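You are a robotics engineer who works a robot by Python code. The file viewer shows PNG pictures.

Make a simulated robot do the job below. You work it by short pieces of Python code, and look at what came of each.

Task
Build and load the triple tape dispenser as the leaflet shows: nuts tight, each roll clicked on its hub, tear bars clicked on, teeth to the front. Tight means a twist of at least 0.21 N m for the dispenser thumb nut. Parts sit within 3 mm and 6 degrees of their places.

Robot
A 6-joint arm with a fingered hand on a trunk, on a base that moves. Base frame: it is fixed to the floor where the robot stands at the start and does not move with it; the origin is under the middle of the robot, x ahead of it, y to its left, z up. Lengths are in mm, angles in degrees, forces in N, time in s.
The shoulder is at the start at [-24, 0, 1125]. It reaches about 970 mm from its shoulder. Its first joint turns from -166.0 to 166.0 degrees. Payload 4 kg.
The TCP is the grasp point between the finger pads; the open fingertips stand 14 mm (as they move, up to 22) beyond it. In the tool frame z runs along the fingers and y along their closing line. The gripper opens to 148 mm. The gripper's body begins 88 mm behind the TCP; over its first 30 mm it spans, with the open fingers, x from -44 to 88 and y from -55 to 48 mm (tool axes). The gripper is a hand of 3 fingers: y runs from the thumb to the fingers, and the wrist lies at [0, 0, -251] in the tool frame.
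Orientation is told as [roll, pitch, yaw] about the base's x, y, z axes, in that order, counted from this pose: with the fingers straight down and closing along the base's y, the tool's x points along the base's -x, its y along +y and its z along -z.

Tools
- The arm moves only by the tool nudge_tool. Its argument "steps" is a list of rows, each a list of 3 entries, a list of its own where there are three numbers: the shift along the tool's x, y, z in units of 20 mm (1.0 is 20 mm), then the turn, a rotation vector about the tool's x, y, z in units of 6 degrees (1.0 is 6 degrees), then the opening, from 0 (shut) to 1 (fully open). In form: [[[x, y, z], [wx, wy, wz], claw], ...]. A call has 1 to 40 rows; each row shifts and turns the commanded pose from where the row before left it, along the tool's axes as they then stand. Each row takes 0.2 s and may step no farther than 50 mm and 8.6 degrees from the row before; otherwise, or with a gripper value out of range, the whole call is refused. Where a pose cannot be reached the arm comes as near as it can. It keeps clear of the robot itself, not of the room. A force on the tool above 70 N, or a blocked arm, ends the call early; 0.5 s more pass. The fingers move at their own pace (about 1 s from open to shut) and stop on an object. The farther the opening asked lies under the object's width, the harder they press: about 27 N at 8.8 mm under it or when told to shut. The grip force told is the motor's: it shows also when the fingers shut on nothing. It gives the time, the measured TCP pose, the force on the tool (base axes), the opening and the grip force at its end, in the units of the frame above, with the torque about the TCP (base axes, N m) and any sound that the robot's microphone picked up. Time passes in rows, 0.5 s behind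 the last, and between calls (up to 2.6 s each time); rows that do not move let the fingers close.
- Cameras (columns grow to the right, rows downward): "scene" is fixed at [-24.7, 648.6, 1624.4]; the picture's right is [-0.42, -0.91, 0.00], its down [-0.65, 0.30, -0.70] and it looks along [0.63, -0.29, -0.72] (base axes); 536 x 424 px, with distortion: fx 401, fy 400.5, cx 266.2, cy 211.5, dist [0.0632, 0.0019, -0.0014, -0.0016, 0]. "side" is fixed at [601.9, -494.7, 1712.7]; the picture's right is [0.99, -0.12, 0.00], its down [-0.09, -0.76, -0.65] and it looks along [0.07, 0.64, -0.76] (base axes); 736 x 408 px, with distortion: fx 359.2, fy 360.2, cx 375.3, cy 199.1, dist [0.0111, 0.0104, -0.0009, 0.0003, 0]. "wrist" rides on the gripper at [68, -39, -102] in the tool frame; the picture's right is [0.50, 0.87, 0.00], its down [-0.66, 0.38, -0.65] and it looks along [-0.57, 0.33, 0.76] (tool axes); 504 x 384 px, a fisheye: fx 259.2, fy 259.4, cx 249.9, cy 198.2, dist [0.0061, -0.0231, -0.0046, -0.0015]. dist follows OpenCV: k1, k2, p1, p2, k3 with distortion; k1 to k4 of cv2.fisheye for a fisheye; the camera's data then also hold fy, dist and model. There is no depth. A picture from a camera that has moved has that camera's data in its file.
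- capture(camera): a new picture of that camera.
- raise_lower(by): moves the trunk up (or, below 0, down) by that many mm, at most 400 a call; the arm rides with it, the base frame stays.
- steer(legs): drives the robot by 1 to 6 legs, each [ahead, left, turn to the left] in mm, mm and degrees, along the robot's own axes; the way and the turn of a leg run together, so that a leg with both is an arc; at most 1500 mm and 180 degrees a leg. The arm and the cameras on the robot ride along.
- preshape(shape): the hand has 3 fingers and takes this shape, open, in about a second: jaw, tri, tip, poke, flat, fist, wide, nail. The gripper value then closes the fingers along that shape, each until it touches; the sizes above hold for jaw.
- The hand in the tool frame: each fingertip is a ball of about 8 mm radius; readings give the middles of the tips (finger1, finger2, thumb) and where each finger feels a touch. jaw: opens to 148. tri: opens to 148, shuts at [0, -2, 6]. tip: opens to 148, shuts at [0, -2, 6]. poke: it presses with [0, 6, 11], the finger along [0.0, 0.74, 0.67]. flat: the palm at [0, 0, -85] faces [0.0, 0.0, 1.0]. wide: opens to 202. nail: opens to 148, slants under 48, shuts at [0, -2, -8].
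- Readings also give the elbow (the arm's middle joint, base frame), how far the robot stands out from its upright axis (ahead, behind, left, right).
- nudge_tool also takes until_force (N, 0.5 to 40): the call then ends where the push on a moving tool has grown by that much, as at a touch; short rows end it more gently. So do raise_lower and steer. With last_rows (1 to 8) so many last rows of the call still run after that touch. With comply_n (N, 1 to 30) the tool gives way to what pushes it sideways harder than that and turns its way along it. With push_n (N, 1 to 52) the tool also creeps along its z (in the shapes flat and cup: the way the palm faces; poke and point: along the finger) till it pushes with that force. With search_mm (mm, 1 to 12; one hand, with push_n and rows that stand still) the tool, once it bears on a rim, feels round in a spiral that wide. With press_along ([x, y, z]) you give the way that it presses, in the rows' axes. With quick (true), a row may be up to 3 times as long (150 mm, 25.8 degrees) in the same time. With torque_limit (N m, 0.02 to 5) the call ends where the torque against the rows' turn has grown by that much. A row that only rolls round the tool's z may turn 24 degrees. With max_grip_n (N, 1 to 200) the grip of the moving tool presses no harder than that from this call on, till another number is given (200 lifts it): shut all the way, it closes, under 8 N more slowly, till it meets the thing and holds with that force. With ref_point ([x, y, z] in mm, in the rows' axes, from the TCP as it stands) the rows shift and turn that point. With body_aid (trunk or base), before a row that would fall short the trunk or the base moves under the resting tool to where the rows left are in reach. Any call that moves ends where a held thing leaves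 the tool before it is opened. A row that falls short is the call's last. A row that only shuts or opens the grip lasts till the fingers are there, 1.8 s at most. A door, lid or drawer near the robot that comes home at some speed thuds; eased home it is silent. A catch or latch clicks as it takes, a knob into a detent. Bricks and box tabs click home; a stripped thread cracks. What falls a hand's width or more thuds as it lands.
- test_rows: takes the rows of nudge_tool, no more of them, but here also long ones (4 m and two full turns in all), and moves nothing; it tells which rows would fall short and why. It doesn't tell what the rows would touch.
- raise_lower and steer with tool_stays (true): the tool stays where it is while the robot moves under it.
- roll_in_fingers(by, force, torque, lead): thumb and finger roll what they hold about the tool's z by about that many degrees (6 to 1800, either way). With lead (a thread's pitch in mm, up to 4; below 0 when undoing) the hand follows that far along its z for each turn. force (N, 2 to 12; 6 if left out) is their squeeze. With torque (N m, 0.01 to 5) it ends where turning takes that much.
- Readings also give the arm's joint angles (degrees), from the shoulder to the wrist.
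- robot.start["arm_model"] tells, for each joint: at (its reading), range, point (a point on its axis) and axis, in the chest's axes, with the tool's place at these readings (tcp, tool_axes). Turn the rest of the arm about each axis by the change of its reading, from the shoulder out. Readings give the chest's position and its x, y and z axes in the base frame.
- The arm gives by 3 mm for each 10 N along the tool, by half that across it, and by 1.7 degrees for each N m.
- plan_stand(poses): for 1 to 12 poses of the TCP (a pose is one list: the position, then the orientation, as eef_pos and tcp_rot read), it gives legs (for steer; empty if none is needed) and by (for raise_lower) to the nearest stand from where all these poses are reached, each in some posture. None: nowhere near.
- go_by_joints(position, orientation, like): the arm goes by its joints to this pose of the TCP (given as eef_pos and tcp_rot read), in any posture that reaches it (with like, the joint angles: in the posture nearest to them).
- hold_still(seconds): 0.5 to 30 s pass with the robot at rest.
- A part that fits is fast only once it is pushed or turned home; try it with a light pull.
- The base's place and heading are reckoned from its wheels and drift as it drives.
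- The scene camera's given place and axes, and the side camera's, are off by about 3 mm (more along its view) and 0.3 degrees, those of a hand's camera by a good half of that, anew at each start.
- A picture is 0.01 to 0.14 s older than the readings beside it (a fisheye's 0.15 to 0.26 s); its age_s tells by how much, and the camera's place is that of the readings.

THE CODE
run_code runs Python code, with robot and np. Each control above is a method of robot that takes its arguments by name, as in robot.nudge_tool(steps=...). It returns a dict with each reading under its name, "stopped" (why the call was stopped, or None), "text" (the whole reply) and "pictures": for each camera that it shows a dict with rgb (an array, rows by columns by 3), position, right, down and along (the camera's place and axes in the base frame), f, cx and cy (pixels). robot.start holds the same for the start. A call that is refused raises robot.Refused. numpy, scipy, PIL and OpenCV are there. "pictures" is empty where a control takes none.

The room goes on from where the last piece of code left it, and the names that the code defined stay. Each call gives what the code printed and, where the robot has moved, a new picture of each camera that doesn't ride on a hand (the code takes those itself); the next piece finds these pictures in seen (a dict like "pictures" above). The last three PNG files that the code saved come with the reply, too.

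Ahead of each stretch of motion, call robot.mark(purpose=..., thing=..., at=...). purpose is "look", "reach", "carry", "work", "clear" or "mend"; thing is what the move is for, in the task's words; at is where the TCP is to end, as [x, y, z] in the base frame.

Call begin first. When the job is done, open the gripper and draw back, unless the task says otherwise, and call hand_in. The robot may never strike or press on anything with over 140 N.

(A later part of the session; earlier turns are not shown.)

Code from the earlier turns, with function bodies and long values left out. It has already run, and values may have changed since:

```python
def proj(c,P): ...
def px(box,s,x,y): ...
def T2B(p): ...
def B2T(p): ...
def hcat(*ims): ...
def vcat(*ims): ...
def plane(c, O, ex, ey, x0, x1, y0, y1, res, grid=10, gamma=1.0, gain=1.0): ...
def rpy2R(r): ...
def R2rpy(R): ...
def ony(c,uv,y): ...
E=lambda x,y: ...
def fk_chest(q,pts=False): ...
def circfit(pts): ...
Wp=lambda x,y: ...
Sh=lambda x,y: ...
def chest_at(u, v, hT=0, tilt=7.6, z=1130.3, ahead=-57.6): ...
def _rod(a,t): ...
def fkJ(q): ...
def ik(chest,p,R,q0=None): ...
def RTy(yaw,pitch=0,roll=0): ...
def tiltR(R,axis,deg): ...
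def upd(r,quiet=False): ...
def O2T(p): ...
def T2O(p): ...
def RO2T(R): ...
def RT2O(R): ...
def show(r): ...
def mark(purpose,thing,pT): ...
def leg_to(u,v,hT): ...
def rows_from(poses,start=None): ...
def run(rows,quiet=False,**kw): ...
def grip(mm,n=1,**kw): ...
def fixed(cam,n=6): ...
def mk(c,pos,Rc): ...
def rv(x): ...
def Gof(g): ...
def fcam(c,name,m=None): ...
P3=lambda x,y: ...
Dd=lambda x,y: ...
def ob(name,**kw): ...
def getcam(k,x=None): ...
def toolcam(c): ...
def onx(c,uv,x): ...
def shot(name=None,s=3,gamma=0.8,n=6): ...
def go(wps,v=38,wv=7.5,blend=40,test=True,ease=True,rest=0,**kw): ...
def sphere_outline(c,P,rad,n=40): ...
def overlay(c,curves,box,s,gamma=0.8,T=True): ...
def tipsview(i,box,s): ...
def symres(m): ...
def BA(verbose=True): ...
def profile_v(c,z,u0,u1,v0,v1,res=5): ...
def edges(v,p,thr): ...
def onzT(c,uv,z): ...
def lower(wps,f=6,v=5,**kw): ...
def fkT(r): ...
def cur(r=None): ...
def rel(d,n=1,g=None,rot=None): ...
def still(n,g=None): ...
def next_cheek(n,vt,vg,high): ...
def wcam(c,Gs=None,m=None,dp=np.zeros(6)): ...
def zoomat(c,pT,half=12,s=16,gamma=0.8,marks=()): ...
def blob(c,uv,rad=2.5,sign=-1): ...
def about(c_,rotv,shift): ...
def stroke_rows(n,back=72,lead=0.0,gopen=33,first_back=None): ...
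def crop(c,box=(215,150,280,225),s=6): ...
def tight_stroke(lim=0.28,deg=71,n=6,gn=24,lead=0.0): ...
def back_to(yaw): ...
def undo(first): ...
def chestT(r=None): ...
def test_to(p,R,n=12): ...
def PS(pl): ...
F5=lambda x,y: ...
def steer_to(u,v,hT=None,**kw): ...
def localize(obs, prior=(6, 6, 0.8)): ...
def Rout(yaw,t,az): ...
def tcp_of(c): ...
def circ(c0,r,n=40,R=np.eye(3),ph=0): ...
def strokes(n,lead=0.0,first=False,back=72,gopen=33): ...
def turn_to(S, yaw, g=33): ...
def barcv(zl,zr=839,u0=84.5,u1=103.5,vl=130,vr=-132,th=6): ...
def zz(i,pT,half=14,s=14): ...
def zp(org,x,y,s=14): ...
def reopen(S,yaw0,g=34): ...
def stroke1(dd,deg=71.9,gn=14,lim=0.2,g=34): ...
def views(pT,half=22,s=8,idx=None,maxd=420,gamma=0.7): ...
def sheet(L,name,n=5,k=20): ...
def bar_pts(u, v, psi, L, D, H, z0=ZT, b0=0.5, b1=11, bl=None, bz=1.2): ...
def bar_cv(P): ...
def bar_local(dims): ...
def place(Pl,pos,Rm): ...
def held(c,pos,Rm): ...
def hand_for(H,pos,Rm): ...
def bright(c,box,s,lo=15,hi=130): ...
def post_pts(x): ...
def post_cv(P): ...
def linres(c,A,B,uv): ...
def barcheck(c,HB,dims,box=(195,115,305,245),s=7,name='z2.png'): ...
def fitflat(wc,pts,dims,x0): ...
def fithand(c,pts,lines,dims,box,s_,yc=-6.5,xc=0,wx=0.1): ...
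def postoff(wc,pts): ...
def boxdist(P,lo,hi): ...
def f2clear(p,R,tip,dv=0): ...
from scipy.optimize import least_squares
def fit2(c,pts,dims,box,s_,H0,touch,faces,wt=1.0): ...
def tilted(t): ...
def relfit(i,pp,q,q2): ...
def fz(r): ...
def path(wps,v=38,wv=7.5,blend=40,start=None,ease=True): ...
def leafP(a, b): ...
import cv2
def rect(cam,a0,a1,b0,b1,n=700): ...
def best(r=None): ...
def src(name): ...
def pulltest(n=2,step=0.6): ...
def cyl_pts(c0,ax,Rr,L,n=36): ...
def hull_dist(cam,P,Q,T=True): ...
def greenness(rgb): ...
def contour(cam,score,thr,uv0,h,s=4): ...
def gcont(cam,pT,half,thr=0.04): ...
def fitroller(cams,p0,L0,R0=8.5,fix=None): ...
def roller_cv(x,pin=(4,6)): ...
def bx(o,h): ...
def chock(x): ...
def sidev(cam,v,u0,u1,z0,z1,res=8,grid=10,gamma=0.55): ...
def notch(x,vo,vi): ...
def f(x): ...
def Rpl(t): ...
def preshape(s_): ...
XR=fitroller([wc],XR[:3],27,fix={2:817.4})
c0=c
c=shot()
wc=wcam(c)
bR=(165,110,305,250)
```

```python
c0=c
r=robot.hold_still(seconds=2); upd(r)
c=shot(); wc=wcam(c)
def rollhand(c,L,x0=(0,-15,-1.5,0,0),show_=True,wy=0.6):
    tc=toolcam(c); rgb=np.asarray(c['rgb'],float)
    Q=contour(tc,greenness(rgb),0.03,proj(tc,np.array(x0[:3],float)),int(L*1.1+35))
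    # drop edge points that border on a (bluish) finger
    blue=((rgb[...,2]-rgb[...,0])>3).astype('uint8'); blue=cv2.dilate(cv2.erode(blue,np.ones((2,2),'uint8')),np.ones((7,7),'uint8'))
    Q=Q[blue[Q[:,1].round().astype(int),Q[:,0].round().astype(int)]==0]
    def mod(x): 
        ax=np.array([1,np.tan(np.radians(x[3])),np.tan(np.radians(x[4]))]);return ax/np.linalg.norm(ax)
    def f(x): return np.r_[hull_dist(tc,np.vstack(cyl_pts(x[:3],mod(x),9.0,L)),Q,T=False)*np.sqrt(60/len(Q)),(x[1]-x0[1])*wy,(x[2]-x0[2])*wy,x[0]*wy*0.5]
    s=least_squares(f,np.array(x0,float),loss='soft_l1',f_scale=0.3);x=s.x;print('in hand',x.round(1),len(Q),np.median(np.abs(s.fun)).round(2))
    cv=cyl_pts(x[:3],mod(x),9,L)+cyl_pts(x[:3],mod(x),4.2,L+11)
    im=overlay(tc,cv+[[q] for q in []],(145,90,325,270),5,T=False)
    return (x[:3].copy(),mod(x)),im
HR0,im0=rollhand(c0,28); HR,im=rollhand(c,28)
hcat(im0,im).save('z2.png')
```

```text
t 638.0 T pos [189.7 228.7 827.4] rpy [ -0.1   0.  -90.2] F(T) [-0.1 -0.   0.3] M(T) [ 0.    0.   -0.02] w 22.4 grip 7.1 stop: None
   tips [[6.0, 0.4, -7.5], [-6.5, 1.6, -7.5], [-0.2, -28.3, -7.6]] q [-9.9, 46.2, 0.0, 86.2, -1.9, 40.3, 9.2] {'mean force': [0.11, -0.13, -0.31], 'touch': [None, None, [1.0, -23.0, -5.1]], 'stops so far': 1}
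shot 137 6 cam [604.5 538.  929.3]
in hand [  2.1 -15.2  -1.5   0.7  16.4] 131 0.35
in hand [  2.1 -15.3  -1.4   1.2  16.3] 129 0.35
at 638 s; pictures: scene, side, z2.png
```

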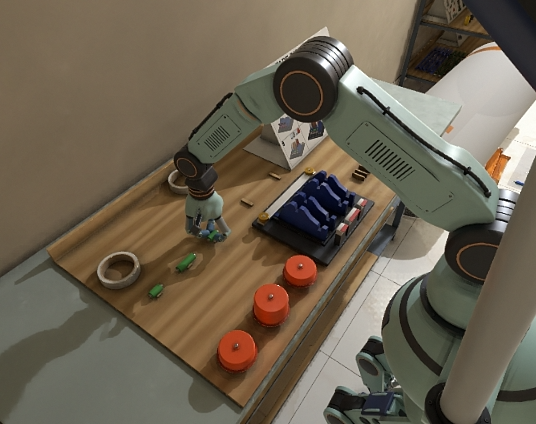

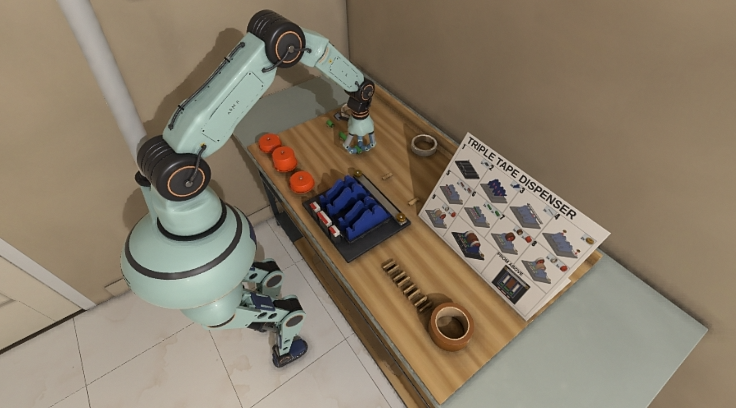

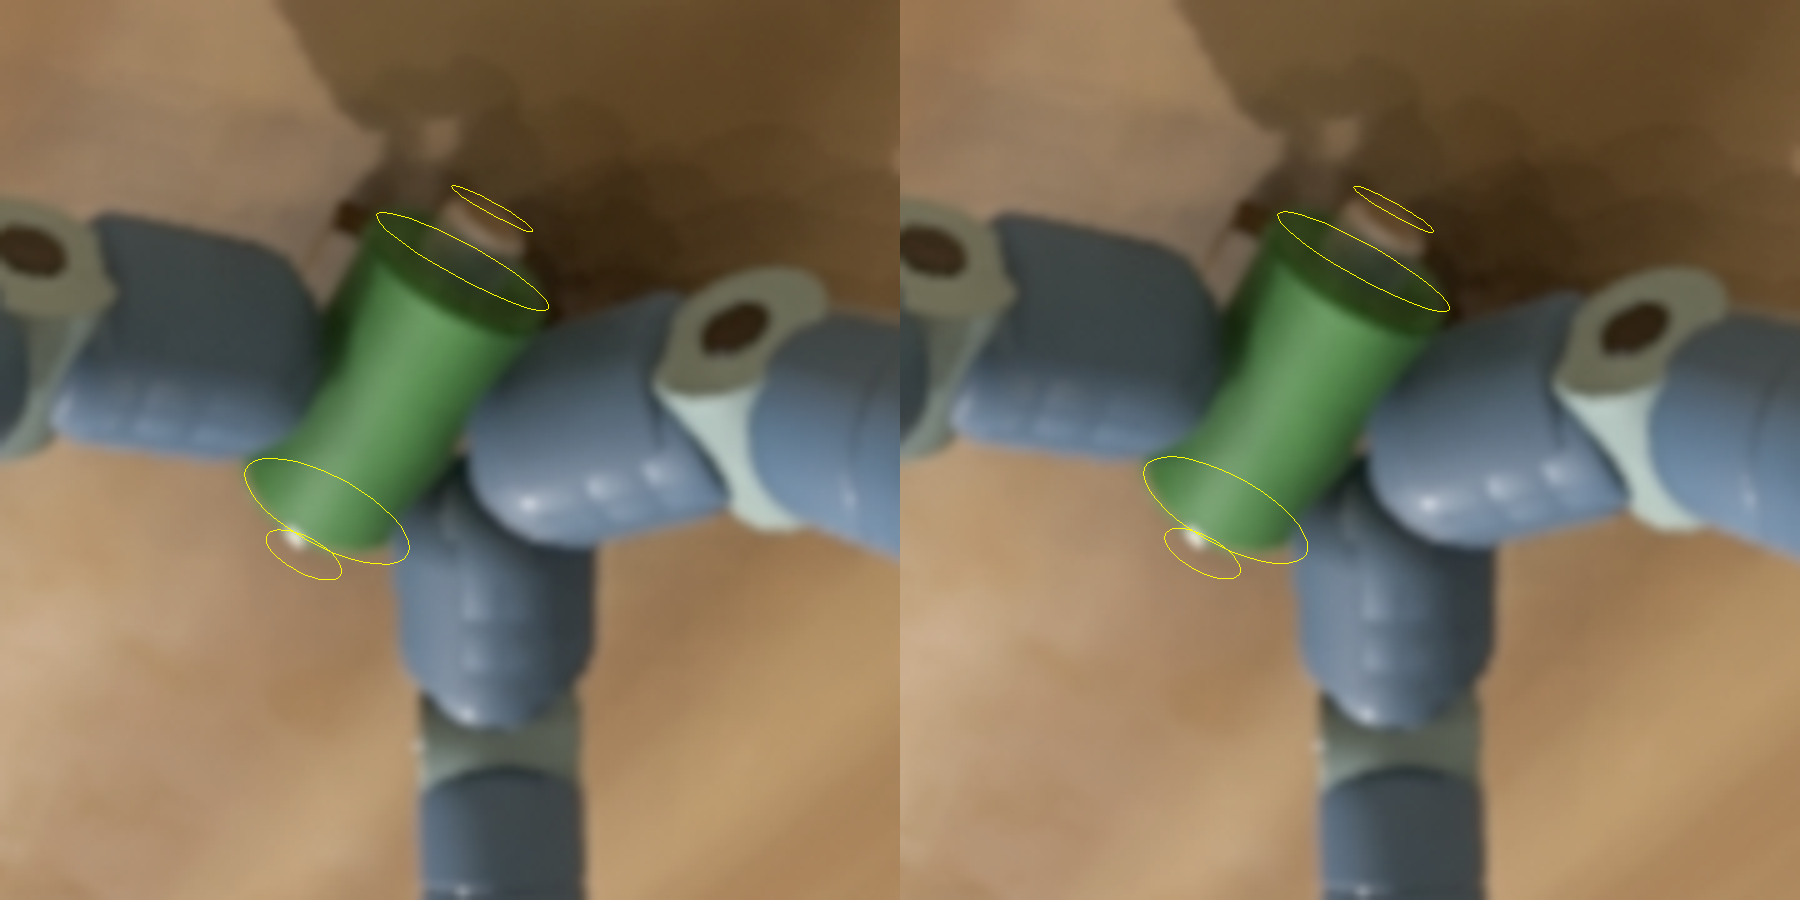

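```python
def curve_dist(cam,P,Q,T=True):
    uv=proj(cam,T2B(P) if T else P);a,b=uv[:-1],uv[1:];out=[]
    for q in Q:
        t=np.clip(((q-a)*(b-a)).sum(1)/((b-a)**2).sum(1),0,1);d=q-(a+t[:,None]*(b-a));i=np.argmin((d**2).sum(1));e=(b-a)[i]
        out.append(np.sign(e[0]*d[i,1]-e[1]*d[i,0])*np.linalg.norm(d[i]))
    return np.array(out)
bH=(145,90,325,270)
def rimfit(c,near,far,L,x0=(0,-15,-1.5,0,0),wy=0.7,box=bH,s=5):
    tc=toolcam(c);N=np.array([px(box,s,*q) for q in near]);Fq=np.array([px(box,s,*q) for q in far])
    def mod(x): ax=np.array([1,np.tan(np.radians(x[3])),np.tan(np.radians(x[4]))]);return ax/np.linalg.norm(ax)
    def f(x):
        r0,r1=cyl_pts(x[:3],mod(x),9.0,L,72)
        return np.r_[curve_dist(tc,r1,N,False),curve_dist(tc,r0,Fq,False),(x[1]-x0[1])*wy,(x[2]-x0[2])*wy,x[4]*0.2,x[3]*0.05]
    s_=least_squares(f,np.array(x0,float));x=s_.x;print('in hand',x.round(1),np.abs(s_.fun).max().round(2))
    im=overlay(tc,cyl_pts(x[:3],mod(x),9,L)+cyl_pts(x[:3],mod(x),4.2,L+11),box,s,T=False)
    return (x[:3].copy(),mod(x)),im
near=[(372,235),(380,255),(402,287),(440,316),(480,334),(520,337),(543,300),(400,207)]
far=[(246,465),(265,505),(300,535),(340,549),(378,546)]
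for L_ in (28,27):
    HR,im=rimfit(c,near,far,L_)
hcat(overlay(toolcam(c),[],bH,5,gamma=0.6),im).save('z2.png')
```

```text
in hand [  2.3 -15.8  -1.1   0.9  -0.2] 0.55
in hand [  3.  -16.   -2.2   1.3   1.3] 0.73
at 638 s; pictures: z2.png
```

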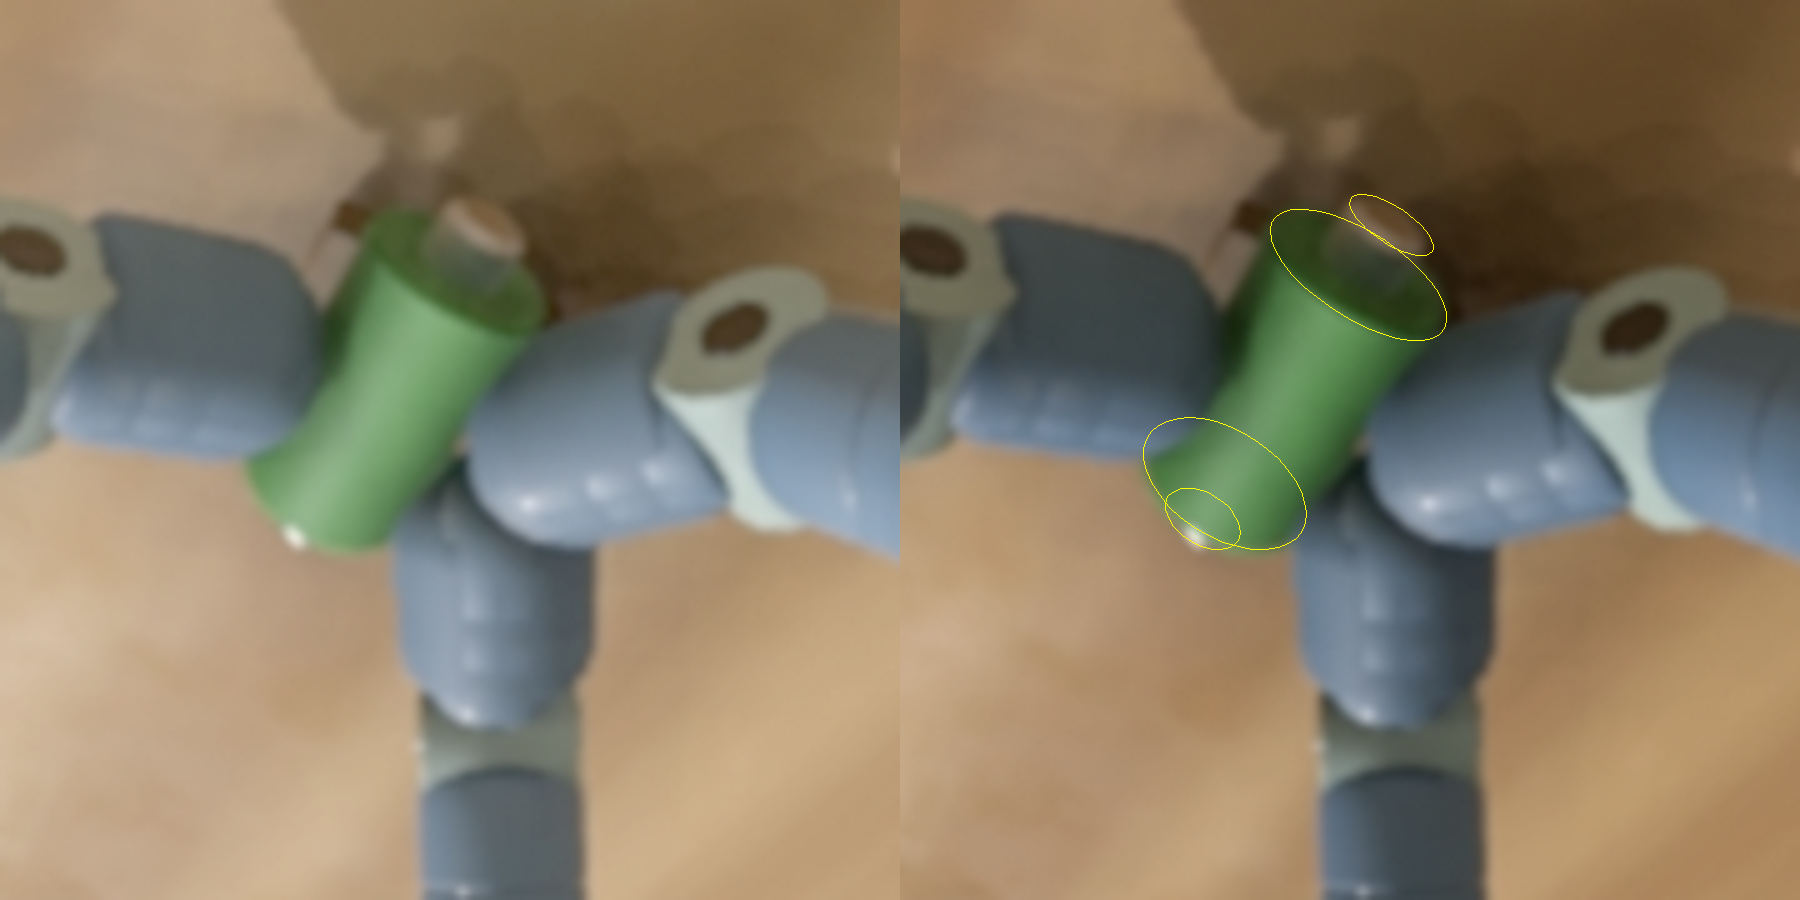

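```python
HR=(np.array([1.8,-15.5,-0.7]),np.array([1,np.tan(np.radians(0.9)),0]))
def hand_roller(HR,pos,t=25):
    R0_=Rpl(t); a=R0_@HR[1]; a=a/np.linalg.norm(a); tgt=np.array([0,-1.,0])
    w=np.cross(a,tgt); Rn=rv(np.degrees(w))@R0_
    return np.asarray(pos,float)-Rn@HR[0],Rn
p,R=cur()
ph,Rh=hand_roller(HR,[-54.4,-53.6,888])
print(ph,R2rpy(Rh))
mark('carry','short roller',ph-[0,0,24])
r=go([(p+[0,0,40],R,None),([110,150,935],RTy(-150),None),([10,20,955],tiltR(RTy(-225),[0,1,0],12),None),(ph+[0,0,48],Rh,None),(ph,Rh,None)],v=28,wv=8.2,blend=18,rest=3)
c=shot(); wc=wcam(c); p,R=cur()
def cheek_cv(vc,dx=np.zeros(3)):
    pr=[(-72.6,850),(-72.6,874.1),(-62,874.1),(-58.7,869.5),(-58.7,857.2),(-50.1,857.2),(-50.1,869.5),(-46.8,874.1),(-24,883),(-4,902)]
    return [np.array([[u,vc+s_*6,z] for u,z in pr])+dx for s_ in (-1,1)]
VC=[75.4,33.4,-32.6,-74.5]
def rollview(c,HR,L,box=(135,70,335,270),s=4.5,dx=np.zeros(3)):
    wc=wcam(c);p,R=tcp_of(c);cen=p+R@HR[0];ax=R@HR[1];print('roller T',cen.round(1),ax.round(3))
    cv=cyl_pts(cen,ax,9,L)+cyl_pts(cen,ax,4.2,L+11)+sum([cheek_cv(v,dx) for v in VC],[])
    hcat(overlay(wc,[],box,s,0.6),overlay(wc,cv,box,s,0.6)).save('z2.png')
rollview(c,HR,28)
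```

```text
[-68.77 -52.04 893.93] [25.   -0.38 90.82]
t 644.1 T pos [-67.6 -52.7 893.9] rpy [25.  -0.2 90.9] F(T) [-0.9 -0.6 -0.2] M(T) [0.01 0.   0.01] w 22.4 grip 6.7 stop: None
   tips [[6.0, 0.4, -7.5], [-6.5, 1.6, -7.5], [-0.2, -28.3, -7.6]] q [23.9, 30.5, 0.0, 112.2, -9.9, 53.2, 160.0] {'mean force': [0.47, 0.11, -0.16], 'touch': [None, None, [0.8, -23.0, -5.0]], "joints allow a turn about the tool's z of": [10.0, -330.0], 'stops so far': 1}
shot 138 6 cam [691.7 107.2 969.1]
roller T [-53.3 -54.5 887.9] [ 0. -1.  0.]
at 644 s; pictures: scene, side, z2.png
```

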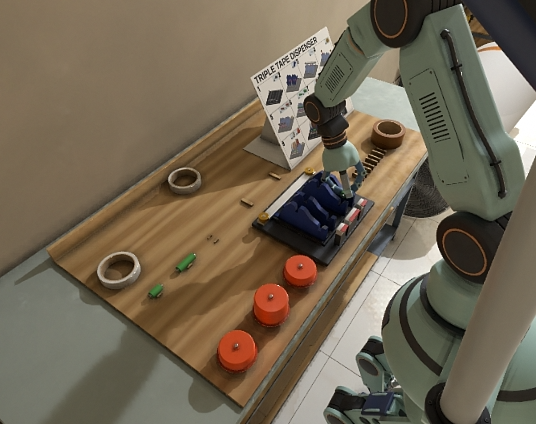

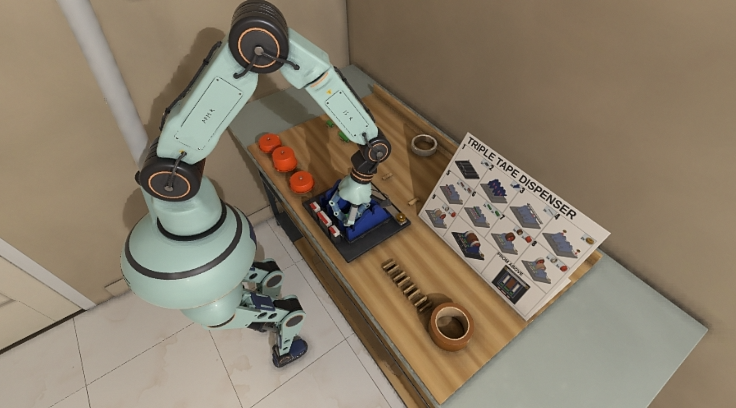

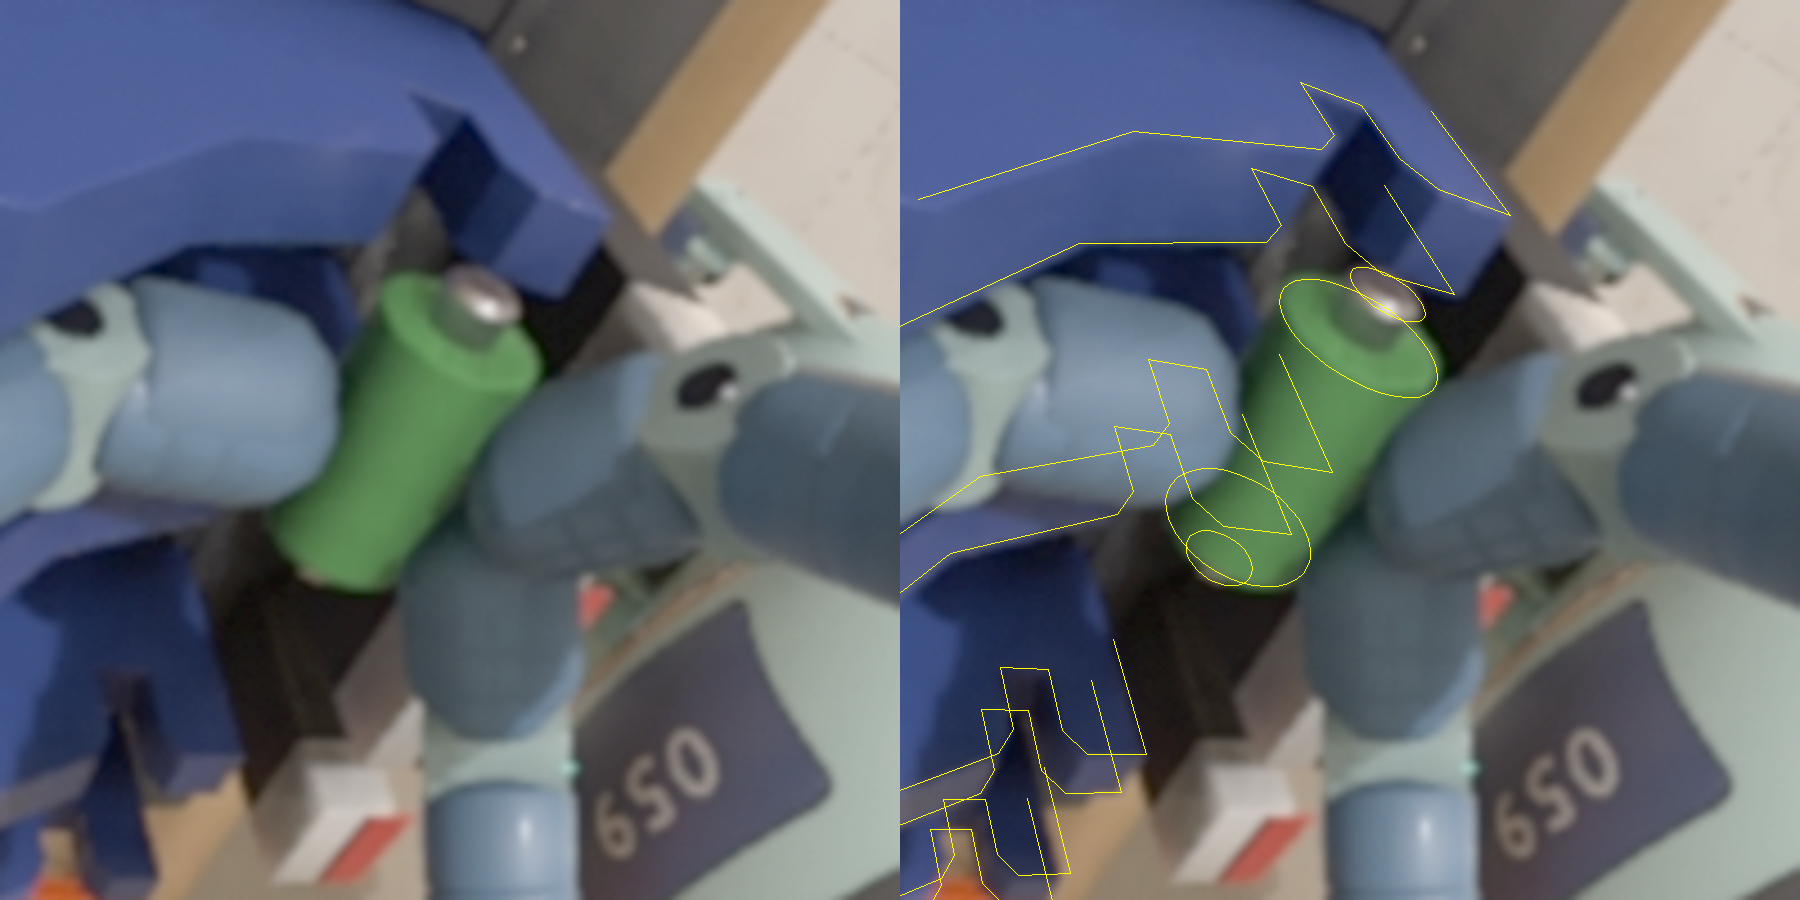

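```python
p,R=cur(); cen=p+R@HR[0]
e=np.array([-54.5,-53.2,885.0])-cen
r=run(rel(e,2)+still(1),quiet=True); p,R=cur(); cen=p+R@HR[0]; print(cen)
e=(np.array([-54.5,-53.2,0])-cen)*[1,1,0]
r=run(rel(e*0.7+[0,0,-3],1)+rel([0,0,866-882],6),until_force=2.5)
r=run(still(2),quiet=True); print(fz(r))
c=shot(); rollview(c,HR,28)
```

```text
[-54.81 -52.79 884.49]
t 647.0 T pos [-69.1 -52.6 873.2] rpy [24.9 -0.2 90.8] F(T) [1.1 0.2 0.5] M(T) [ 0.   -0.04  0.02] w 22.3 grip 7.1 stop: stopped in row 7: the force on the tool changed by as much as was asked; the commanded pose now lies on the row's line, as far along as the tool got
   tips [[6.0, 0.4, -7.5], [-4.4, 1.1, -7.8], [-0.2, -28.3, -7.6]] q [23.8, 33.0, 0.0, 112.3, -10.2, 50.7, 160.6] {'touch': [None, None, [0.2, -23.5, -5.2]], "joints allow a turn about the tool's z of": [10.0, -330.0], 'stops so far': 1, 'stopped in row 7': "the force on the tool changed by as much as was asked; the commanded pose now lies on the row's line, as far along as the tool got"}
[ 0.1 -0.5  1.2]
shot 139 6 cam [690.7 109.5 948.4]
roller T [-54.4 -53.7 867.2] [ 0. -1.  0.]
at 648 s; pictures: scene, side, z2.png
```

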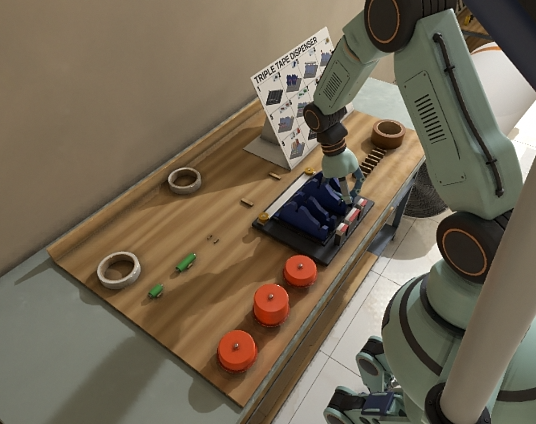

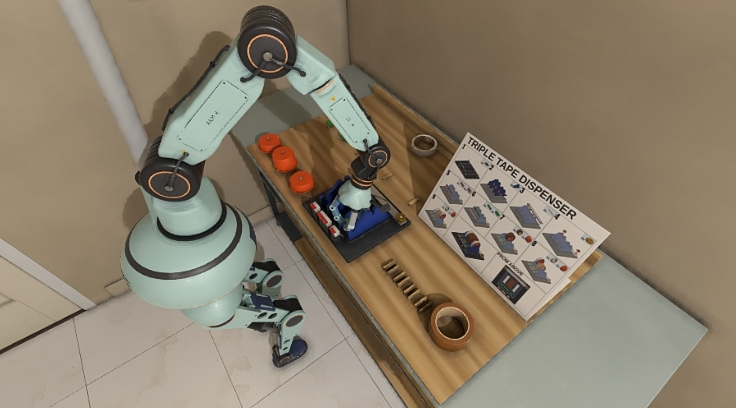

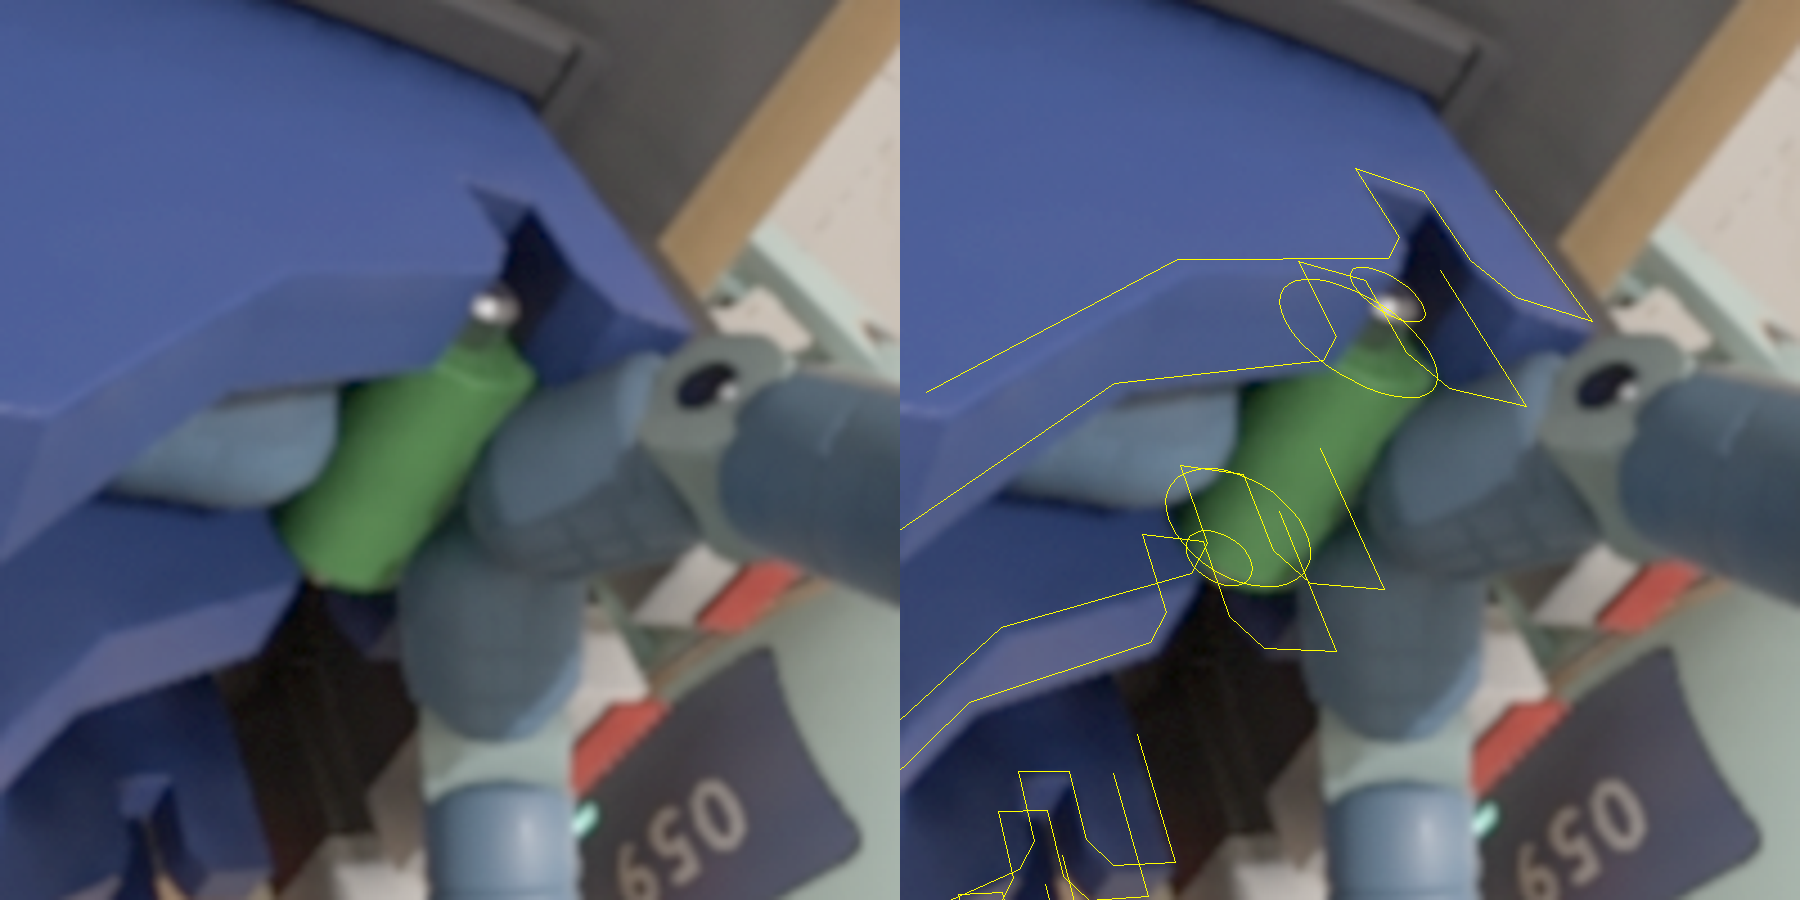

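```python
p,R=cur()
mark('clear','short roller',p+[0,0,55])
r=run(rel([0,0,2.3],1)+rel([0,0,1.5],1,g=46)+still(2,46))
c=shot(); 
p,R=cur()
HRs=(R.T@(np.array([-54.4,-53.4,861.5])-p),R.T@[0,-1.,0])
rollview(c,HRs,28)
```

```text
t 648.8 T pos [-69.1 -51.5 876.4] rpy [25.1 -0.3 90.9] F(T) [0.1 0.8 0.9] M(T) [ 0.02  0.02 -0.04] w 47.5 grip 0.0 stop: None
   tips [[27.6, 14.5, -7.7], [-26.9, 14.7, -7.6], [0.3, -30.4, -6.8]] q [23.7, 32.5, 0.0, 112.5, -10.2, 50.9, 160.6] {'mean force': [-0.01, -0.19, -0.21], "joints allow a turn about the tool's z of": [10.0, -330.0], 'stops so far': 1}
shot 140 6 cam [690.3 107.6 950.8]
roller T [-54.4 -53.7 861.3] [ 0. -1.  0.]
at 649 s; pictures: scene, side, z2.png
```

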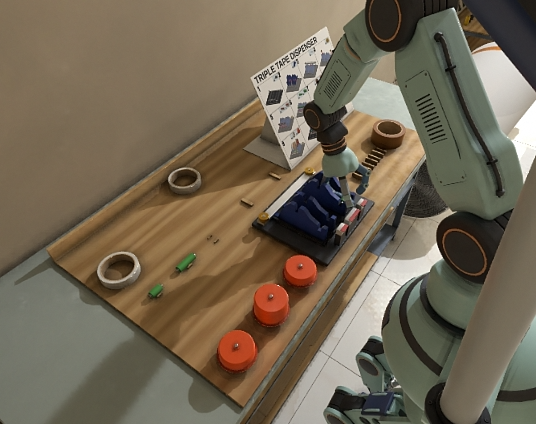

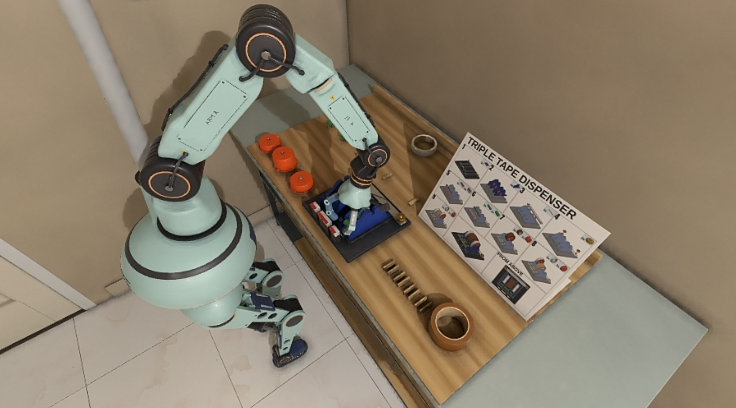

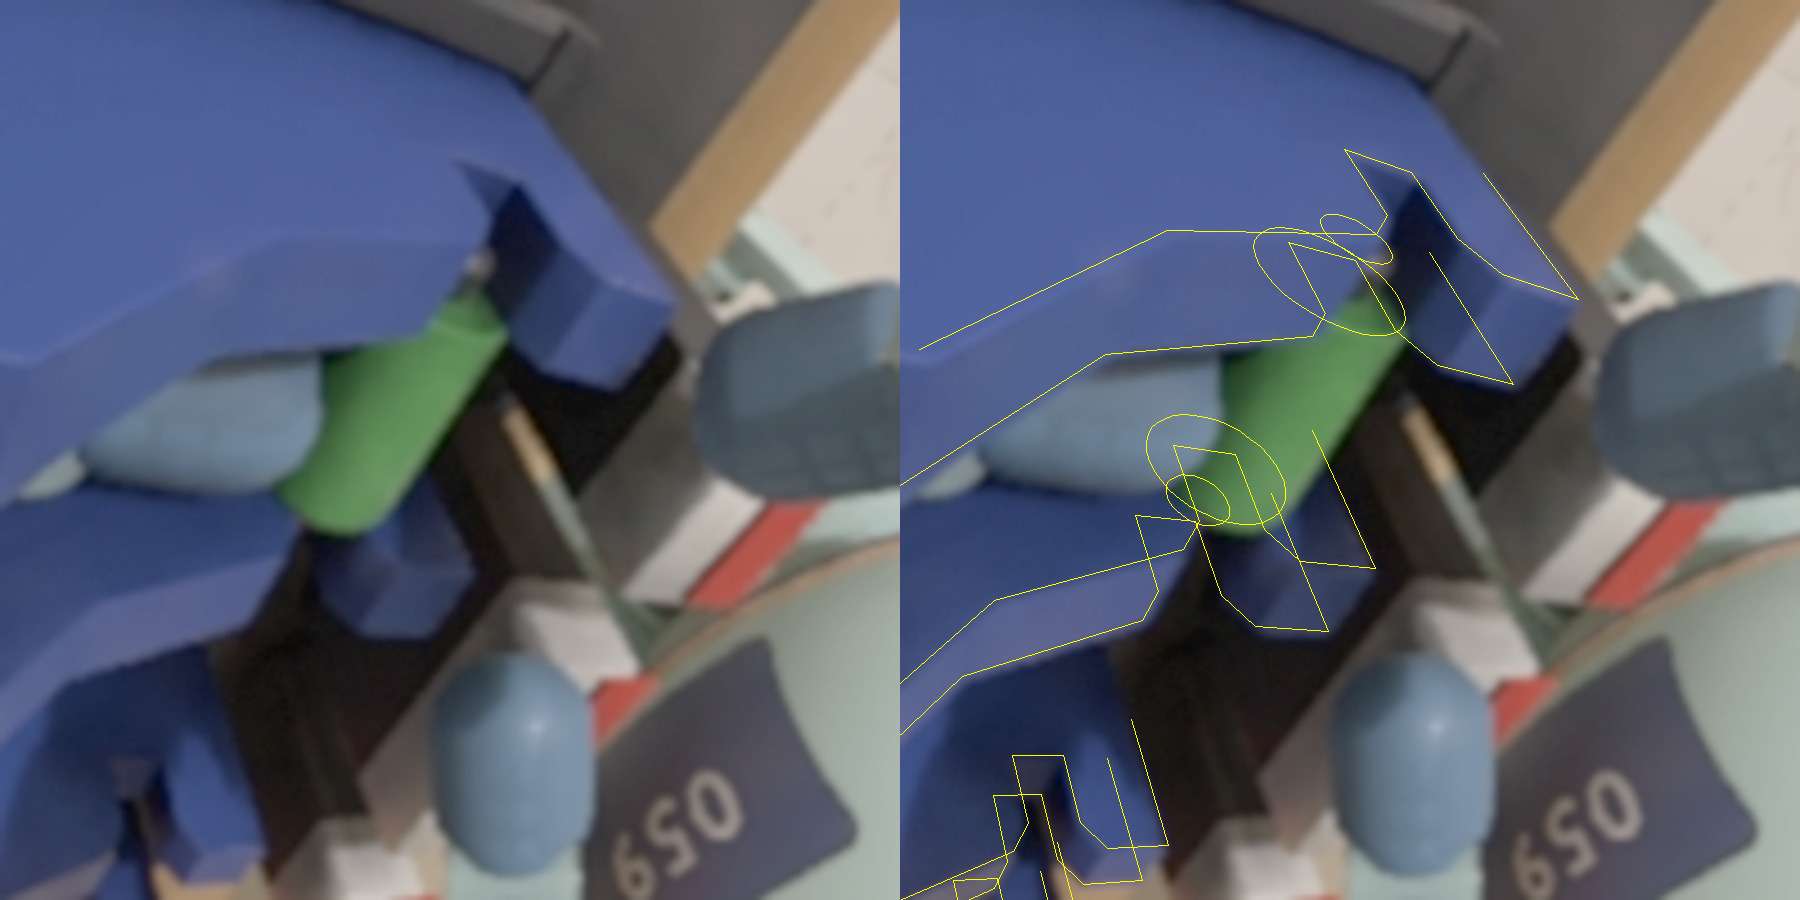

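```python
p,R=cur()
mark('reach','long roller',[190.3,329,817.3])
Rg=RTy(-90)
r=go([(p+[2,-0.5,62],R,None),([30,60,955],tiltR(RTy(-215),[0,1,0],10),48),([140,260,915],RTy(-130),None),([186.5,329,860],Rg,None),([186.5,329,830],Rg,None)],v=30,wv=8.3,blend=20,rest=3)
c=shot(); wc=wcam(c)
XR=fitroller([wc],np.array([177.6,329,817.4]),52,fix={2:817.4,4:9})
zoomat(wc,XR[:3],90,5,marks=roller_cv(XR,(4.2,5.5))).save('z2.png')
```

```text
t 654.9 T pos [187.5 328.4 832.3] rpy [  0.    0.1 -90. ] F(T) [-1.2  0.2  0.6] M(T) [0. 0. 0.] w 48.5 grip 0.1 stop: None
   tips [[27.9, 16.0, -8.0], [-27.9, 16.7, -8.7], [-0.3, -31.7, -7.6]] q [-19.5, 48.1, 0.0, 81.4, -3.6, 43.3, 19.7] {'mean force': [-0.18, -0.06, -0.09], "joints allow a turn about the tool's z of": [150.0, -190.0], 'stops so far': 1}
shot 141 6 cam [551.  622.  932.5]
[178.9 327.7 817.4   0.6   9.   50.7] 0.13
at 655 s; pictures: scene, side, z2.png
```

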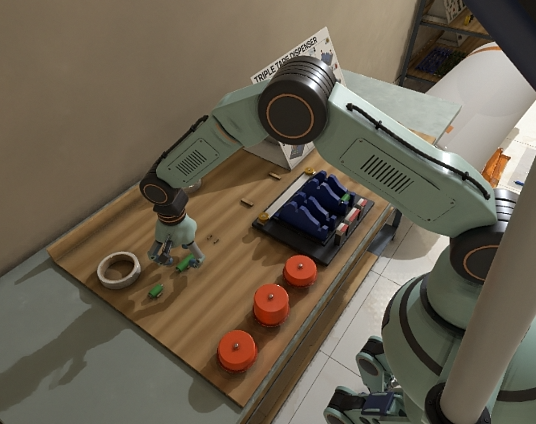

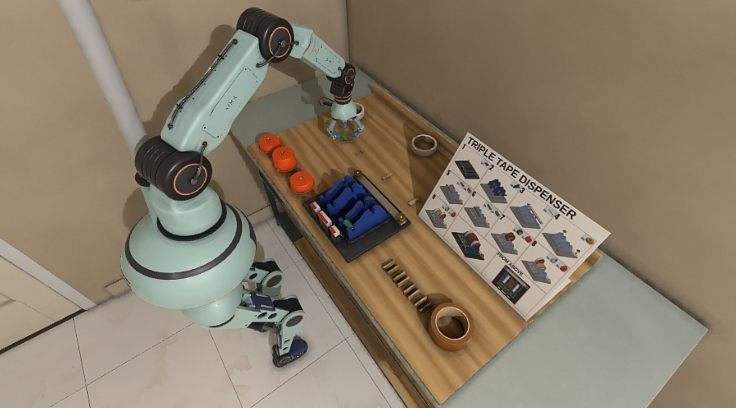

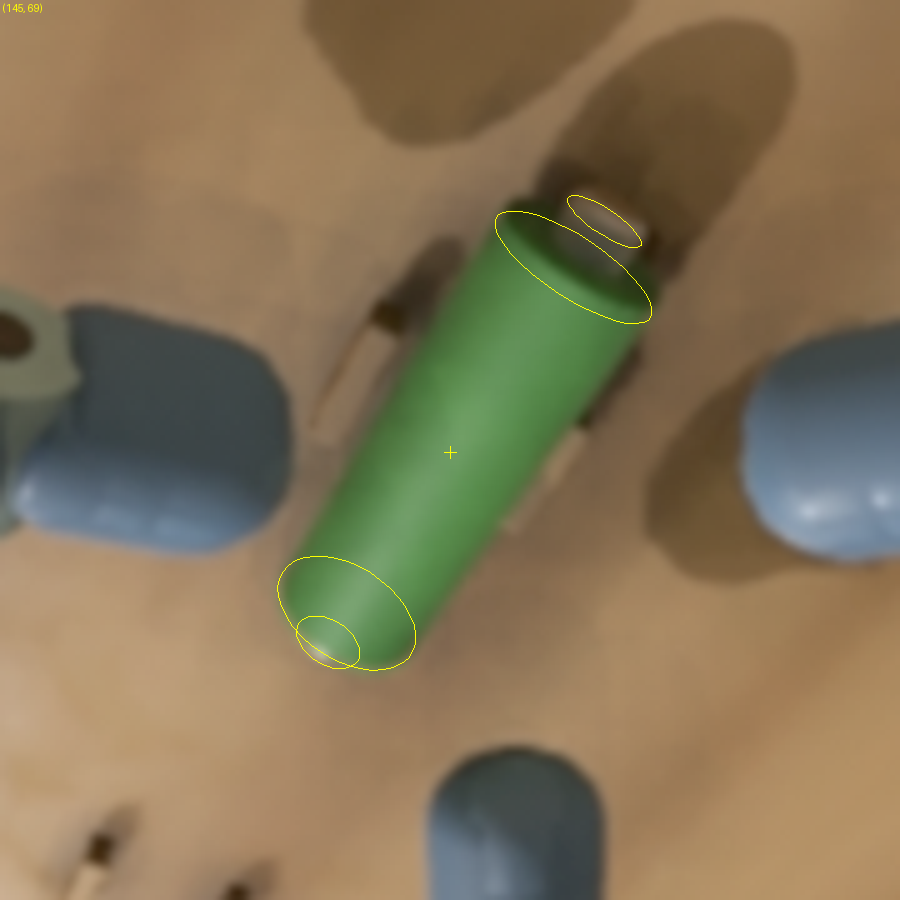

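```python
def pick_roller(u,v):
    Rg=RTy(-90)
    r=go([(np.array([u+9.5,v,821]),Rg,None),(np.array([u+12.3,v,817.6]),Rg,None)],v=4,blend=2,rest=2)
    p,R=cur(); e=np.array([u+12.5,v,817.4])-p
    rows=(rel(e*0.8,1) if np.linalg.norm(e)>0.9 else [])
    r=run(rows+still(1,0)+still(3,0),max_grip_n=8)
    return r
r=pick_roller(178.4,329.5)
c=shot(); overlay(toolcam(c),[],bH,5,gamma=0.6).save('z2.png')
```

```text
t 656.6 T pos [189.5 328.3 816.8] rpy [  0.    0.  -90.1] F(T) [0.3 0.2 0. ] M(T) [ 0.    0.01 -0.02] w 48.5 grip 0.0 stop: None
   tips [[27.9, 16.0, -8.0], [-27.9, 16.7, -8.7], [-0.3, -31.7, -7.6]] q [-19.4, 50.1, 0.0, 80.3, -3.6, 42.5, 19.7] {'mean force': [0.89, 0.05, -0.2], "joints allow a turn about the tool's z of": [150.0, -190.0], 'stops so far': 1}
t 660.5 T pos [191.7 330.9 817.5] rpy [  0.    0.  -90.1] F(T) [2.  0.2 1.6] M(T) [ 0.03  0.04 -0.05] w 22.9 grip 6.3 stop: None
   tips [[5.2, 1.5, -8.0], [-6.4, 2.1, -8.0], [-0.5, -28.8, -7.7]] q [-19.6, 50.3, 0.0, 79.7, -3.6, 42.9, 19.8] {'mean force': [2.1, 2.22, 1.0], 'touch': [None, None, [-0.3, -23.4, -2.7]], "joints allow a turn about the tool's z of": [150.0, -190.0], 'stops so far': 1}
shot 142 6 cam [553.6 626.6 918.2]
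at 661 s; pictures: scene, side, z2.png
```

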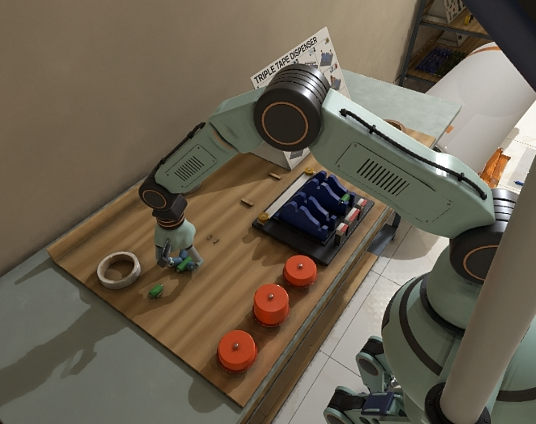

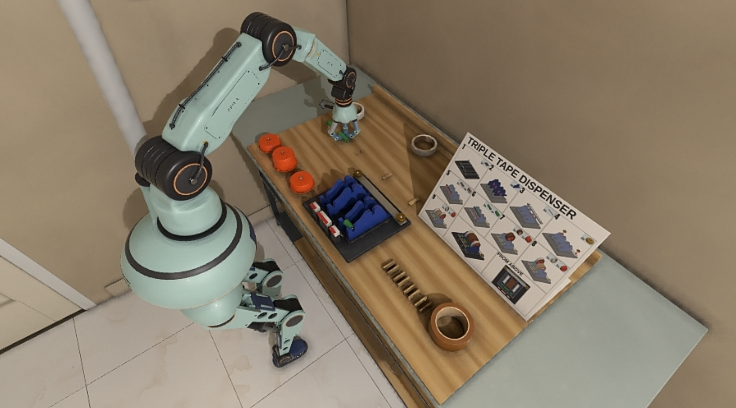

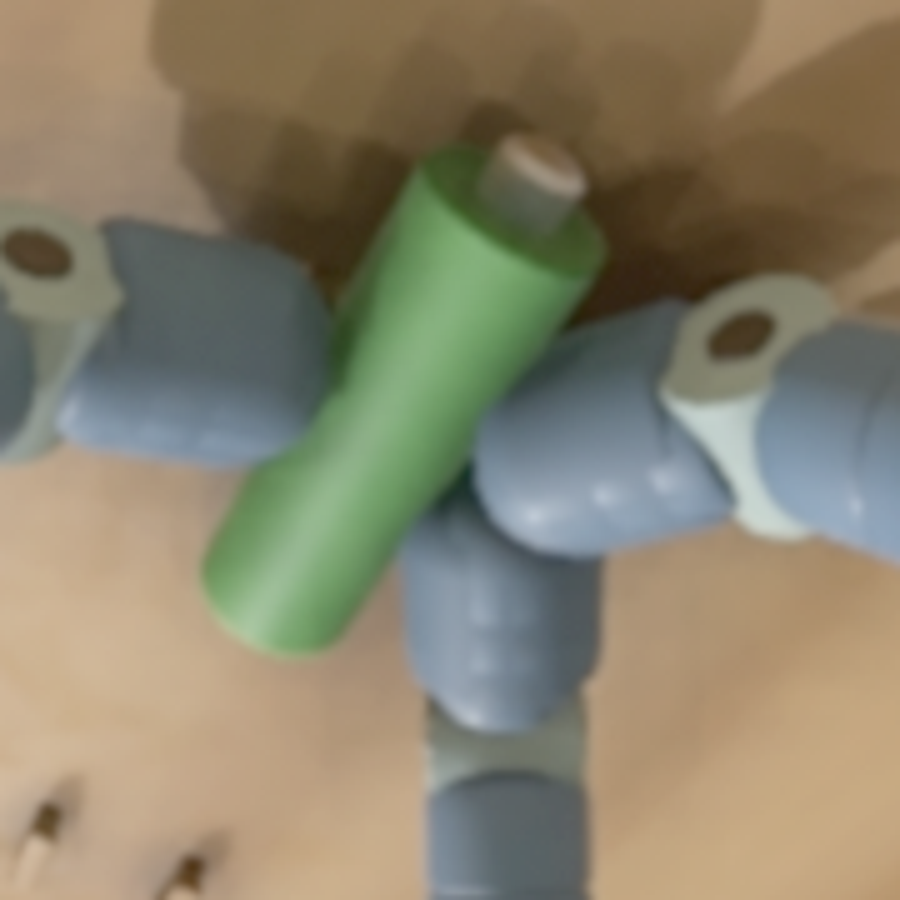

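```python
mark('carry','long roller',[-68,1,872])
r=run(rel([0.5,0,12],3)+still(3),max_grip_n=7)
c=shot(); overlay(toolcam(c),[],bH,5,gamma=0.6).save('z2.png')
for v in (0.4,54.4):
    ph,Rh=hand_roller(HR,[-54.4,v,866]); 
    print(ik((np.array(r['chest position']),np.array(r['chest axes']).T),T2O(ph),RT2O(Rh),[20,30,112,-10,50,160]))
```

```text
t 661.8 T pos [191.6 330.7 828.7] rpy [  0.    0.  -90.1] F(T) [ 0.4 -0.3 -0.6] M(T) [ 0.01  0.   -0.02] w 22.7 grip 6.8 stop: None
   tips [[5.2, 1.5, -8.2], [-5.8, 1.3, -8.2], [-0.5, -28.8, -7.7]] q [-19.6, 49.1, 0.0, 79.9, -3.5, 43.9, 19.8] {'mean force': [0.33, 0.33, -0.28], 'touch': [None, None, [-0.3, -23.2, -4.9]], "joints allow a turn about the tool's z of": [150.0, -190.0], 'stops so far': 1}
shot 143 6 cam [554.5 626.3 930.5]
(array([ 17.55,  31.23, 116.41,  -8.09,  48.97, 165.55]), np.float64(0.01518961836517633))
(array([ 10.74,  29.78, 119.45,  -5.59,  47.82, 170.52]), np.float64(0.00048086389377463784))
at 662 s; pictures: scene, side, z2.png
```

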